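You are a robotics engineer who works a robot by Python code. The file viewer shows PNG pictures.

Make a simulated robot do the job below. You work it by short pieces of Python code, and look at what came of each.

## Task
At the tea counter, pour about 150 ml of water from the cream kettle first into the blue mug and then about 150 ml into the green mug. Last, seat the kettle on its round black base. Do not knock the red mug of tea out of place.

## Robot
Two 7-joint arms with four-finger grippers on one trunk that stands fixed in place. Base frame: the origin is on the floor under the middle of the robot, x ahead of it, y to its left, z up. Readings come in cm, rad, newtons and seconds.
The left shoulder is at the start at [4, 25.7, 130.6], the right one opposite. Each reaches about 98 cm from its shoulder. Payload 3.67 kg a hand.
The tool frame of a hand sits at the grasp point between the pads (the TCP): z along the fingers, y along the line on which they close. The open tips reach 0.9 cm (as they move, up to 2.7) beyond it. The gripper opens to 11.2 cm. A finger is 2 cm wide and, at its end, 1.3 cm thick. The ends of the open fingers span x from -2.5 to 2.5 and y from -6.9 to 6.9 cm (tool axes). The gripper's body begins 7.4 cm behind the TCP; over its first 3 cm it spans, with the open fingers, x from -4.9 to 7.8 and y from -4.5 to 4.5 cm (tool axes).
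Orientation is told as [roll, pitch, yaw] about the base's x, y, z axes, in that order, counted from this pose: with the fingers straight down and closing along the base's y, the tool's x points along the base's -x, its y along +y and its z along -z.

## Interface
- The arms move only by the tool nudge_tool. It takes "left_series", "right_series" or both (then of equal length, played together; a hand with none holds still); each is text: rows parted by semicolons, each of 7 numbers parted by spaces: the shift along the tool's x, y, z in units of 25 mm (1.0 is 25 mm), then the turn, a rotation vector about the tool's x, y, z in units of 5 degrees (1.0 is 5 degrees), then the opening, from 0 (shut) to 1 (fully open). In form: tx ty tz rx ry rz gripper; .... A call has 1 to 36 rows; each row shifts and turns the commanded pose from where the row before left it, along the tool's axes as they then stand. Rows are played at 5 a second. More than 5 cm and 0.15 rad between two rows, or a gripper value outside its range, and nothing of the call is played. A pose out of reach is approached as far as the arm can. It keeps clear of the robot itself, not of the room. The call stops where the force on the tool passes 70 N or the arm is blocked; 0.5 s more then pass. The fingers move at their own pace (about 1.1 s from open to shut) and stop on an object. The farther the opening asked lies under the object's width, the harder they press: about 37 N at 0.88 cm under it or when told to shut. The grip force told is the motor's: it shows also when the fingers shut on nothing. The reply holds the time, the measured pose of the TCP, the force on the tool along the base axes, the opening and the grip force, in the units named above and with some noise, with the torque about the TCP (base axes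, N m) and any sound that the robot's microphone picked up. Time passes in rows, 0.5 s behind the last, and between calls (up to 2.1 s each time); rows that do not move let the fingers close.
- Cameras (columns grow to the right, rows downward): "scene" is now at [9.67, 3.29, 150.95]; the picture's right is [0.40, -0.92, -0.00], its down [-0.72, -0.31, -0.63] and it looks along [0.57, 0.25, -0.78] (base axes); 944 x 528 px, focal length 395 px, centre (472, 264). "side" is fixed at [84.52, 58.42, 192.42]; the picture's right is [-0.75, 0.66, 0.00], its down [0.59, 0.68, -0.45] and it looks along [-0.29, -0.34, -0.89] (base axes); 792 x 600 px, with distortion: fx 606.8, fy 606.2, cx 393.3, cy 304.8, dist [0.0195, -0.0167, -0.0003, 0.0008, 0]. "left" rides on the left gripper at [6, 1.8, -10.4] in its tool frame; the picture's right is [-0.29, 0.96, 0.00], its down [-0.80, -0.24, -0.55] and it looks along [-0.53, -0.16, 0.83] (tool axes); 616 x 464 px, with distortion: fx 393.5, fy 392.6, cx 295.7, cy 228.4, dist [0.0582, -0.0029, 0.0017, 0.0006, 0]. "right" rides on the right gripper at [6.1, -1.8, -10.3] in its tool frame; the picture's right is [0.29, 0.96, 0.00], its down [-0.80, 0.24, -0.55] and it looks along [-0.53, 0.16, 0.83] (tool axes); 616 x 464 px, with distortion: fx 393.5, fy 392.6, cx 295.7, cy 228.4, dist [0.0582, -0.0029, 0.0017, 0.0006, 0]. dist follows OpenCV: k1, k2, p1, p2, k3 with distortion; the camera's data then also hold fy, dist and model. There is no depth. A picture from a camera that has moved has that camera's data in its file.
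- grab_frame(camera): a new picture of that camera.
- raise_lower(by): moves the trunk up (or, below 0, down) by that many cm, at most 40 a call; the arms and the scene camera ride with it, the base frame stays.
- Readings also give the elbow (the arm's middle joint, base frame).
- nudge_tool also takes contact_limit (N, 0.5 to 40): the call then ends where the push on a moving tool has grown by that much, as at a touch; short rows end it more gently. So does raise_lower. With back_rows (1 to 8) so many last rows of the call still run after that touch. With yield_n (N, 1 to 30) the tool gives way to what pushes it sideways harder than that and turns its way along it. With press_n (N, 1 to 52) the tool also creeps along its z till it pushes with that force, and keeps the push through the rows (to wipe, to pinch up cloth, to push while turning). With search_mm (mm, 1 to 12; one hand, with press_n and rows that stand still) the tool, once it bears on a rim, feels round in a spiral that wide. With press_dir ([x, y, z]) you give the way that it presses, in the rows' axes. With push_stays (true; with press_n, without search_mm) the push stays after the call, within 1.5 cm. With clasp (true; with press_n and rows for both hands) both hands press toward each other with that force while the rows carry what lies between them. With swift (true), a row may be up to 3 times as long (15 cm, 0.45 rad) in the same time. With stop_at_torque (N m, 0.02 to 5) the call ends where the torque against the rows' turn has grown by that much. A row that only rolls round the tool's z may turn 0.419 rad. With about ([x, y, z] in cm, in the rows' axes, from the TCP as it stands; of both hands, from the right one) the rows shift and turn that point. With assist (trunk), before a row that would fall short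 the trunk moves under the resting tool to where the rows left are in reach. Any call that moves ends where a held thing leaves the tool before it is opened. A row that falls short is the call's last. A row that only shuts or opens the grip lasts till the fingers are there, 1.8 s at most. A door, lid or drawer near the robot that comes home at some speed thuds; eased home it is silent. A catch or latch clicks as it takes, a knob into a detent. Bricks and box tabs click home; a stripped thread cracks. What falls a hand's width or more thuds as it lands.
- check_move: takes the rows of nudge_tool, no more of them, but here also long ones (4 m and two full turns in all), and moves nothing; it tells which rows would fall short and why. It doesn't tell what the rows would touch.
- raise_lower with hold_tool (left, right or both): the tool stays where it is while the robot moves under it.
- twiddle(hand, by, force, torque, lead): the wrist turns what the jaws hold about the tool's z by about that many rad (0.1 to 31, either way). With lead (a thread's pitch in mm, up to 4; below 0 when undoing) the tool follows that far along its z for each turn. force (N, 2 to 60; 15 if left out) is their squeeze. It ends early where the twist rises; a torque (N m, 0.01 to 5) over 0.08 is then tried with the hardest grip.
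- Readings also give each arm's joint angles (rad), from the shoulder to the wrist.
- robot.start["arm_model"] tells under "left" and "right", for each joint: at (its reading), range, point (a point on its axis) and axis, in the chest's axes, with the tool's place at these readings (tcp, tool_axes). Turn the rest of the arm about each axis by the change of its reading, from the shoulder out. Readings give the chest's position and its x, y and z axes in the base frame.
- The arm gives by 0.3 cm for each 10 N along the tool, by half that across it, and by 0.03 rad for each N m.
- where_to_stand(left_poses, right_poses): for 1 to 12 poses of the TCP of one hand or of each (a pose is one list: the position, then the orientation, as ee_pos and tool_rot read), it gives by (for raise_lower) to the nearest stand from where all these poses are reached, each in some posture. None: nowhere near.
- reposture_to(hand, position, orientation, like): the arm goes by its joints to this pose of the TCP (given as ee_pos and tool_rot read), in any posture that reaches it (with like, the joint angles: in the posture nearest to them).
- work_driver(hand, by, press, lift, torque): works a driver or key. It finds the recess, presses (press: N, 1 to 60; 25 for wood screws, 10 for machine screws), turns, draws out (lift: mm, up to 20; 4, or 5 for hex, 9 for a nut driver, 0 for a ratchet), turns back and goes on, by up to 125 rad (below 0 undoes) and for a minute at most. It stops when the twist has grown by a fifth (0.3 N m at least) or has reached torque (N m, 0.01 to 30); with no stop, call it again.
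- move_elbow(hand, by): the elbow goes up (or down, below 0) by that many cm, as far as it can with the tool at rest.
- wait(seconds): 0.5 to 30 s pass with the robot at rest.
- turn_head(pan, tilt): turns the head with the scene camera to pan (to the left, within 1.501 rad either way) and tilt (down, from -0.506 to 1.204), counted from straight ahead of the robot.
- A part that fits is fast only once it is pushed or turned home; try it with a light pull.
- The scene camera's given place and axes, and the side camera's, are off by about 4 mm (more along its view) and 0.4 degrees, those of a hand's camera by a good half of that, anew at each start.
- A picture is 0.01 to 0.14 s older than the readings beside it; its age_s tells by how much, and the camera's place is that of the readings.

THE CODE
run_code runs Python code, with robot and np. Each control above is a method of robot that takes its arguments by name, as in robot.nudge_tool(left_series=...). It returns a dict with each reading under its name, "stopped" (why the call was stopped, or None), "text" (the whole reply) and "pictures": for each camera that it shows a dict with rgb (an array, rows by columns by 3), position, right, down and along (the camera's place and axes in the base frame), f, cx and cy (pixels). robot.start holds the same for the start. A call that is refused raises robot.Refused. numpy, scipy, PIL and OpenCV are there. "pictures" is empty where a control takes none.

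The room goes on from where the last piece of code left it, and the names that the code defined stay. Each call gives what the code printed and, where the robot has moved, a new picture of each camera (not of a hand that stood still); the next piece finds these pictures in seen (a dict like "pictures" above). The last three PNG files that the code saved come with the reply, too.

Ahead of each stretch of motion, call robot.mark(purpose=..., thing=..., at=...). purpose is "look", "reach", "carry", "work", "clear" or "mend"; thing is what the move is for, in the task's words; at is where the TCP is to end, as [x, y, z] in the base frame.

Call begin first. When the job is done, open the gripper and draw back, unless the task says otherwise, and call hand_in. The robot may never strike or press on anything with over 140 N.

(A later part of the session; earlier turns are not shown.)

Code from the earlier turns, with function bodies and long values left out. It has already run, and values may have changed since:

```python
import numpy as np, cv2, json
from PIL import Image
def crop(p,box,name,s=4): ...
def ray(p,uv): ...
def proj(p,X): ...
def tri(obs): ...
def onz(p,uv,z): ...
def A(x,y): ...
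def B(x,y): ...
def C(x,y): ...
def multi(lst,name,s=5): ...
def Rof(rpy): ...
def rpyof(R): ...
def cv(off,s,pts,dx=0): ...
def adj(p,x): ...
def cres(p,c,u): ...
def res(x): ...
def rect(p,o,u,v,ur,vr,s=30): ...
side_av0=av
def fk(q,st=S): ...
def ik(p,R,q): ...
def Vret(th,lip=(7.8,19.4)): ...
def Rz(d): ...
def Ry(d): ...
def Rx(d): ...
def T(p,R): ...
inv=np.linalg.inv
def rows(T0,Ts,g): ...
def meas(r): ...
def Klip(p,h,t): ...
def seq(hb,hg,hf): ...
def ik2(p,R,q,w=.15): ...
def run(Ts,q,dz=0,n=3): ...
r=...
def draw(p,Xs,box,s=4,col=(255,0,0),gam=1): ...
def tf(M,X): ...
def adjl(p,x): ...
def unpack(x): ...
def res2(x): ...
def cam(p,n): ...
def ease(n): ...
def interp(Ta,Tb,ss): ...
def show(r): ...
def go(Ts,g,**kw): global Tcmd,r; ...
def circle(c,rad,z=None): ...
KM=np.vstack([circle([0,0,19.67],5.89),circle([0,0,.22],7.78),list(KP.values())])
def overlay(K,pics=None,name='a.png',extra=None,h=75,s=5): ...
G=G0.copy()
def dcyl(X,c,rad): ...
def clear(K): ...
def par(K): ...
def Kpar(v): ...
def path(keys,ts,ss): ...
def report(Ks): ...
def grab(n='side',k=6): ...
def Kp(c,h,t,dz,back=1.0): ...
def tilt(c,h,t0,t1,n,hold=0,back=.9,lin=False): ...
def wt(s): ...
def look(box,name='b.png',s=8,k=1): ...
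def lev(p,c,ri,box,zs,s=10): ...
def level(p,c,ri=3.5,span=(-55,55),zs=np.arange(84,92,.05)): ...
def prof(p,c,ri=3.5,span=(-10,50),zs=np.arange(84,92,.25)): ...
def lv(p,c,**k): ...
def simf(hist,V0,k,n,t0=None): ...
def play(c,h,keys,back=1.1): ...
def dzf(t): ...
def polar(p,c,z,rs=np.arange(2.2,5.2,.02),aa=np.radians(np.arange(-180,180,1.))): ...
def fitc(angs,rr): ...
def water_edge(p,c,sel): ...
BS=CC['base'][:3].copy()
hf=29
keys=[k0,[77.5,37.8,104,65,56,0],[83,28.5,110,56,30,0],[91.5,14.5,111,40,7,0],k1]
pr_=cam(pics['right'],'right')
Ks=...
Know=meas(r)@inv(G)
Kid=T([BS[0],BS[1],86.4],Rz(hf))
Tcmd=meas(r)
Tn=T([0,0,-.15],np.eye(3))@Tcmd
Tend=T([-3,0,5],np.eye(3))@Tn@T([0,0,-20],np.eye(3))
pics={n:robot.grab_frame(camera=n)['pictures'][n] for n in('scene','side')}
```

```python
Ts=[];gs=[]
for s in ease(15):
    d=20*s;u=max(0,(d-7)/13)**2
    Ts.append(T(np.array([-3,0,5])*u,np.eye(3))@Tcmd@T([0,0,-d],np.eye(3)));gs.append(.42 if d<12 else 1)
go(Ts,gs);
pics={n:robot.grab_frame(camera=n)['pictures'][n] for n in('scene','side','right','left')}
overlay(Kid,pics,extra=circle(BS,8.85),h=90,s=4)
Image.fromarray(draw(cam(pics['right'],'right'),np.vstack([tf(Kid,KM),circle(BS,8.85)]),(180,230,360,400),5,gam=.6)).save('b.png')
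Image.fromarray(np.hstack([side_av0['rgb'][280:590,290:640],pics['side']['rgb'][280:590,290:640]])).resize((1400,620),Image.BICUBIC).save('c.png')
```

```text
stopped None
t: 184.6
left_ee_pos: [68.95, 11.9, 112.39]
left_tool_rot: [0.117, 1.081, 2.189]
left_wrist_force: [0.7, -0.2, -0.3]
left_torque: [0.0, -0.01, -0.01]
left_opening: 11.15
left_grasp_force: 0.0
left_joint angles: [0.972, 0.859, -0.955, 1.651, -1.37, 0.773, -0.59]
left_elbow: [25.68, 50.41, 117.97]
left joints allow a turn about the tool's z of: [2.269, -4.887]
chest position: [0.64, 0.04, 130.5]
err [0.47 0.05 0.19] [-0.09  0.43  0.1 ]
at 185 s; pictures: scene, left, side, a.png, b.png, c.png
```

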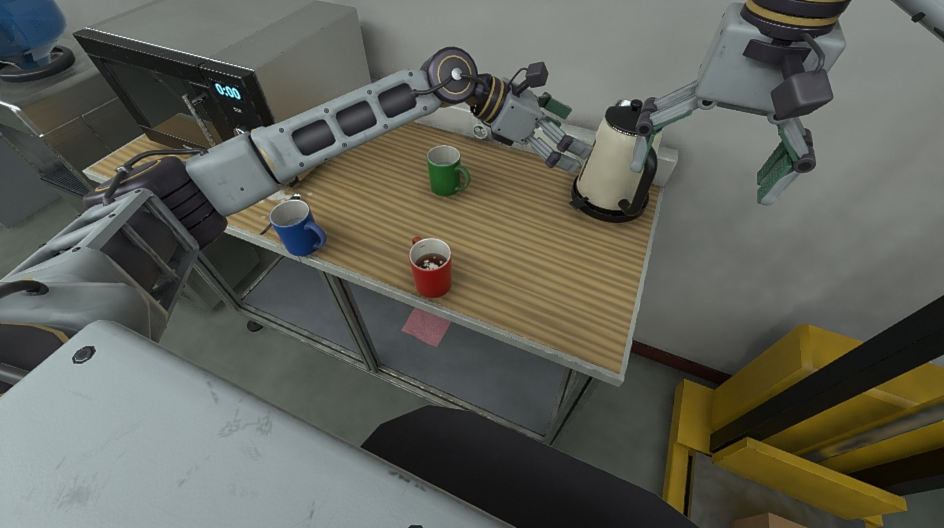

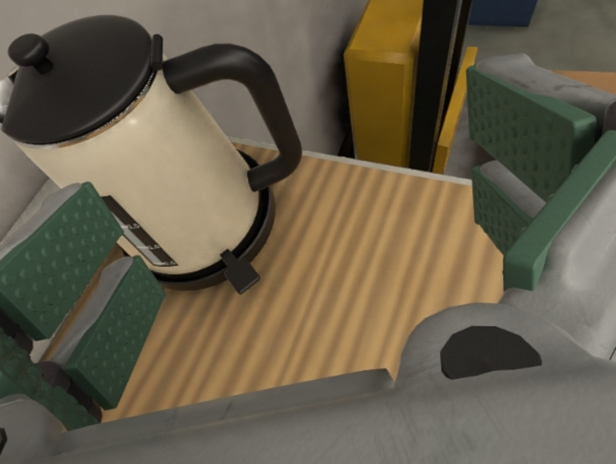

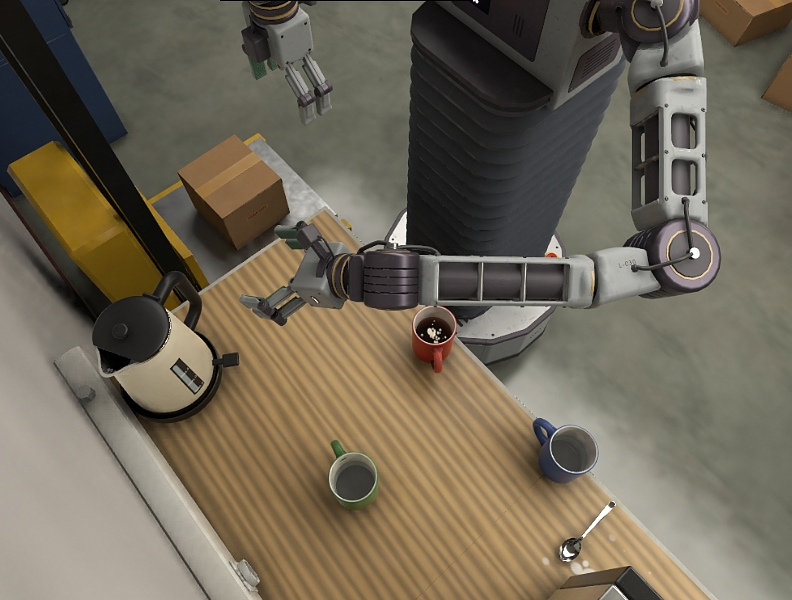

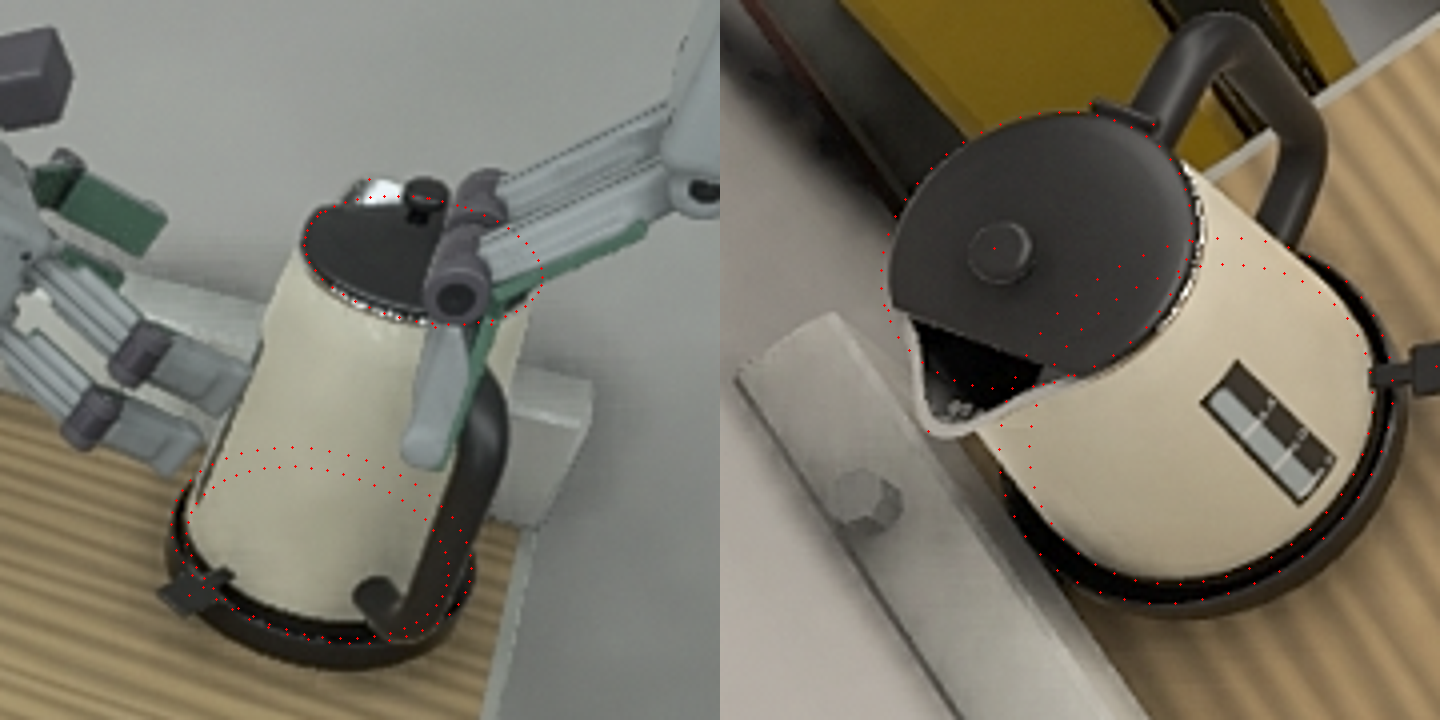

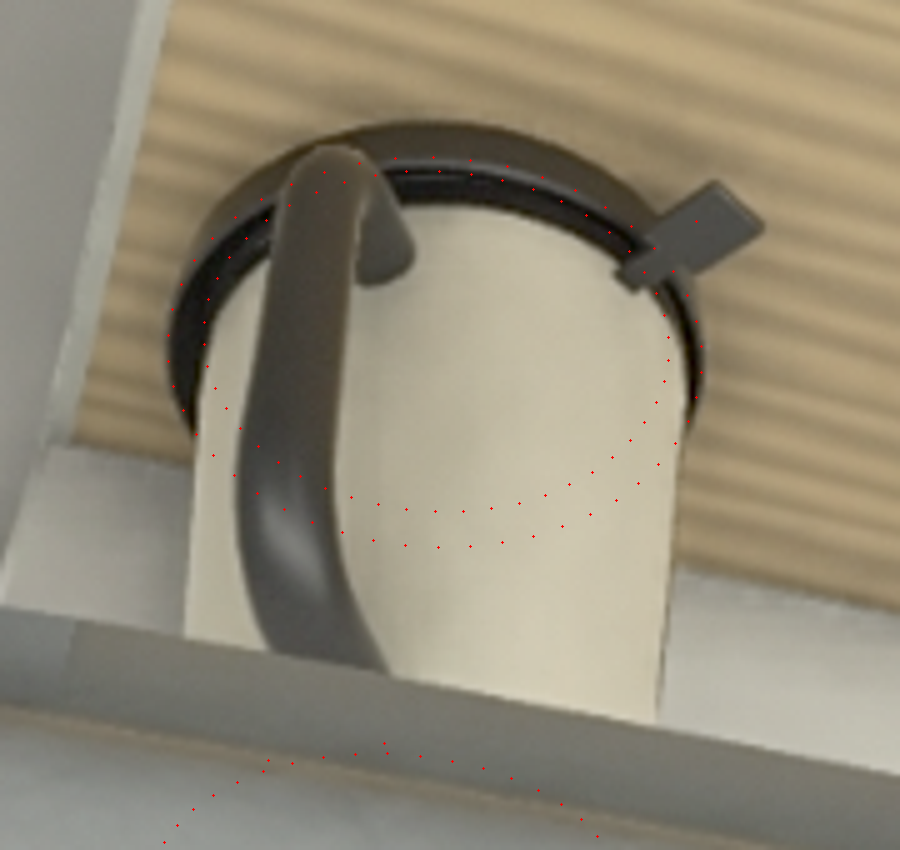

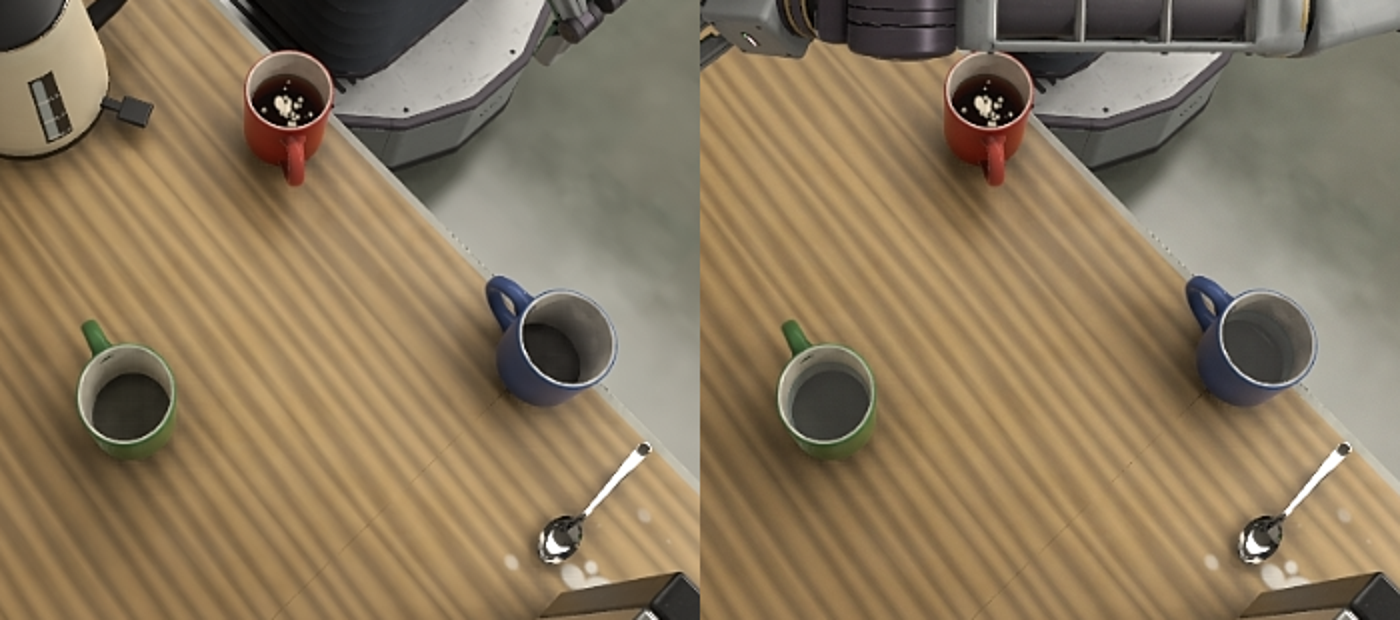

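Request:
hand_in()

```text
Handed in.
```

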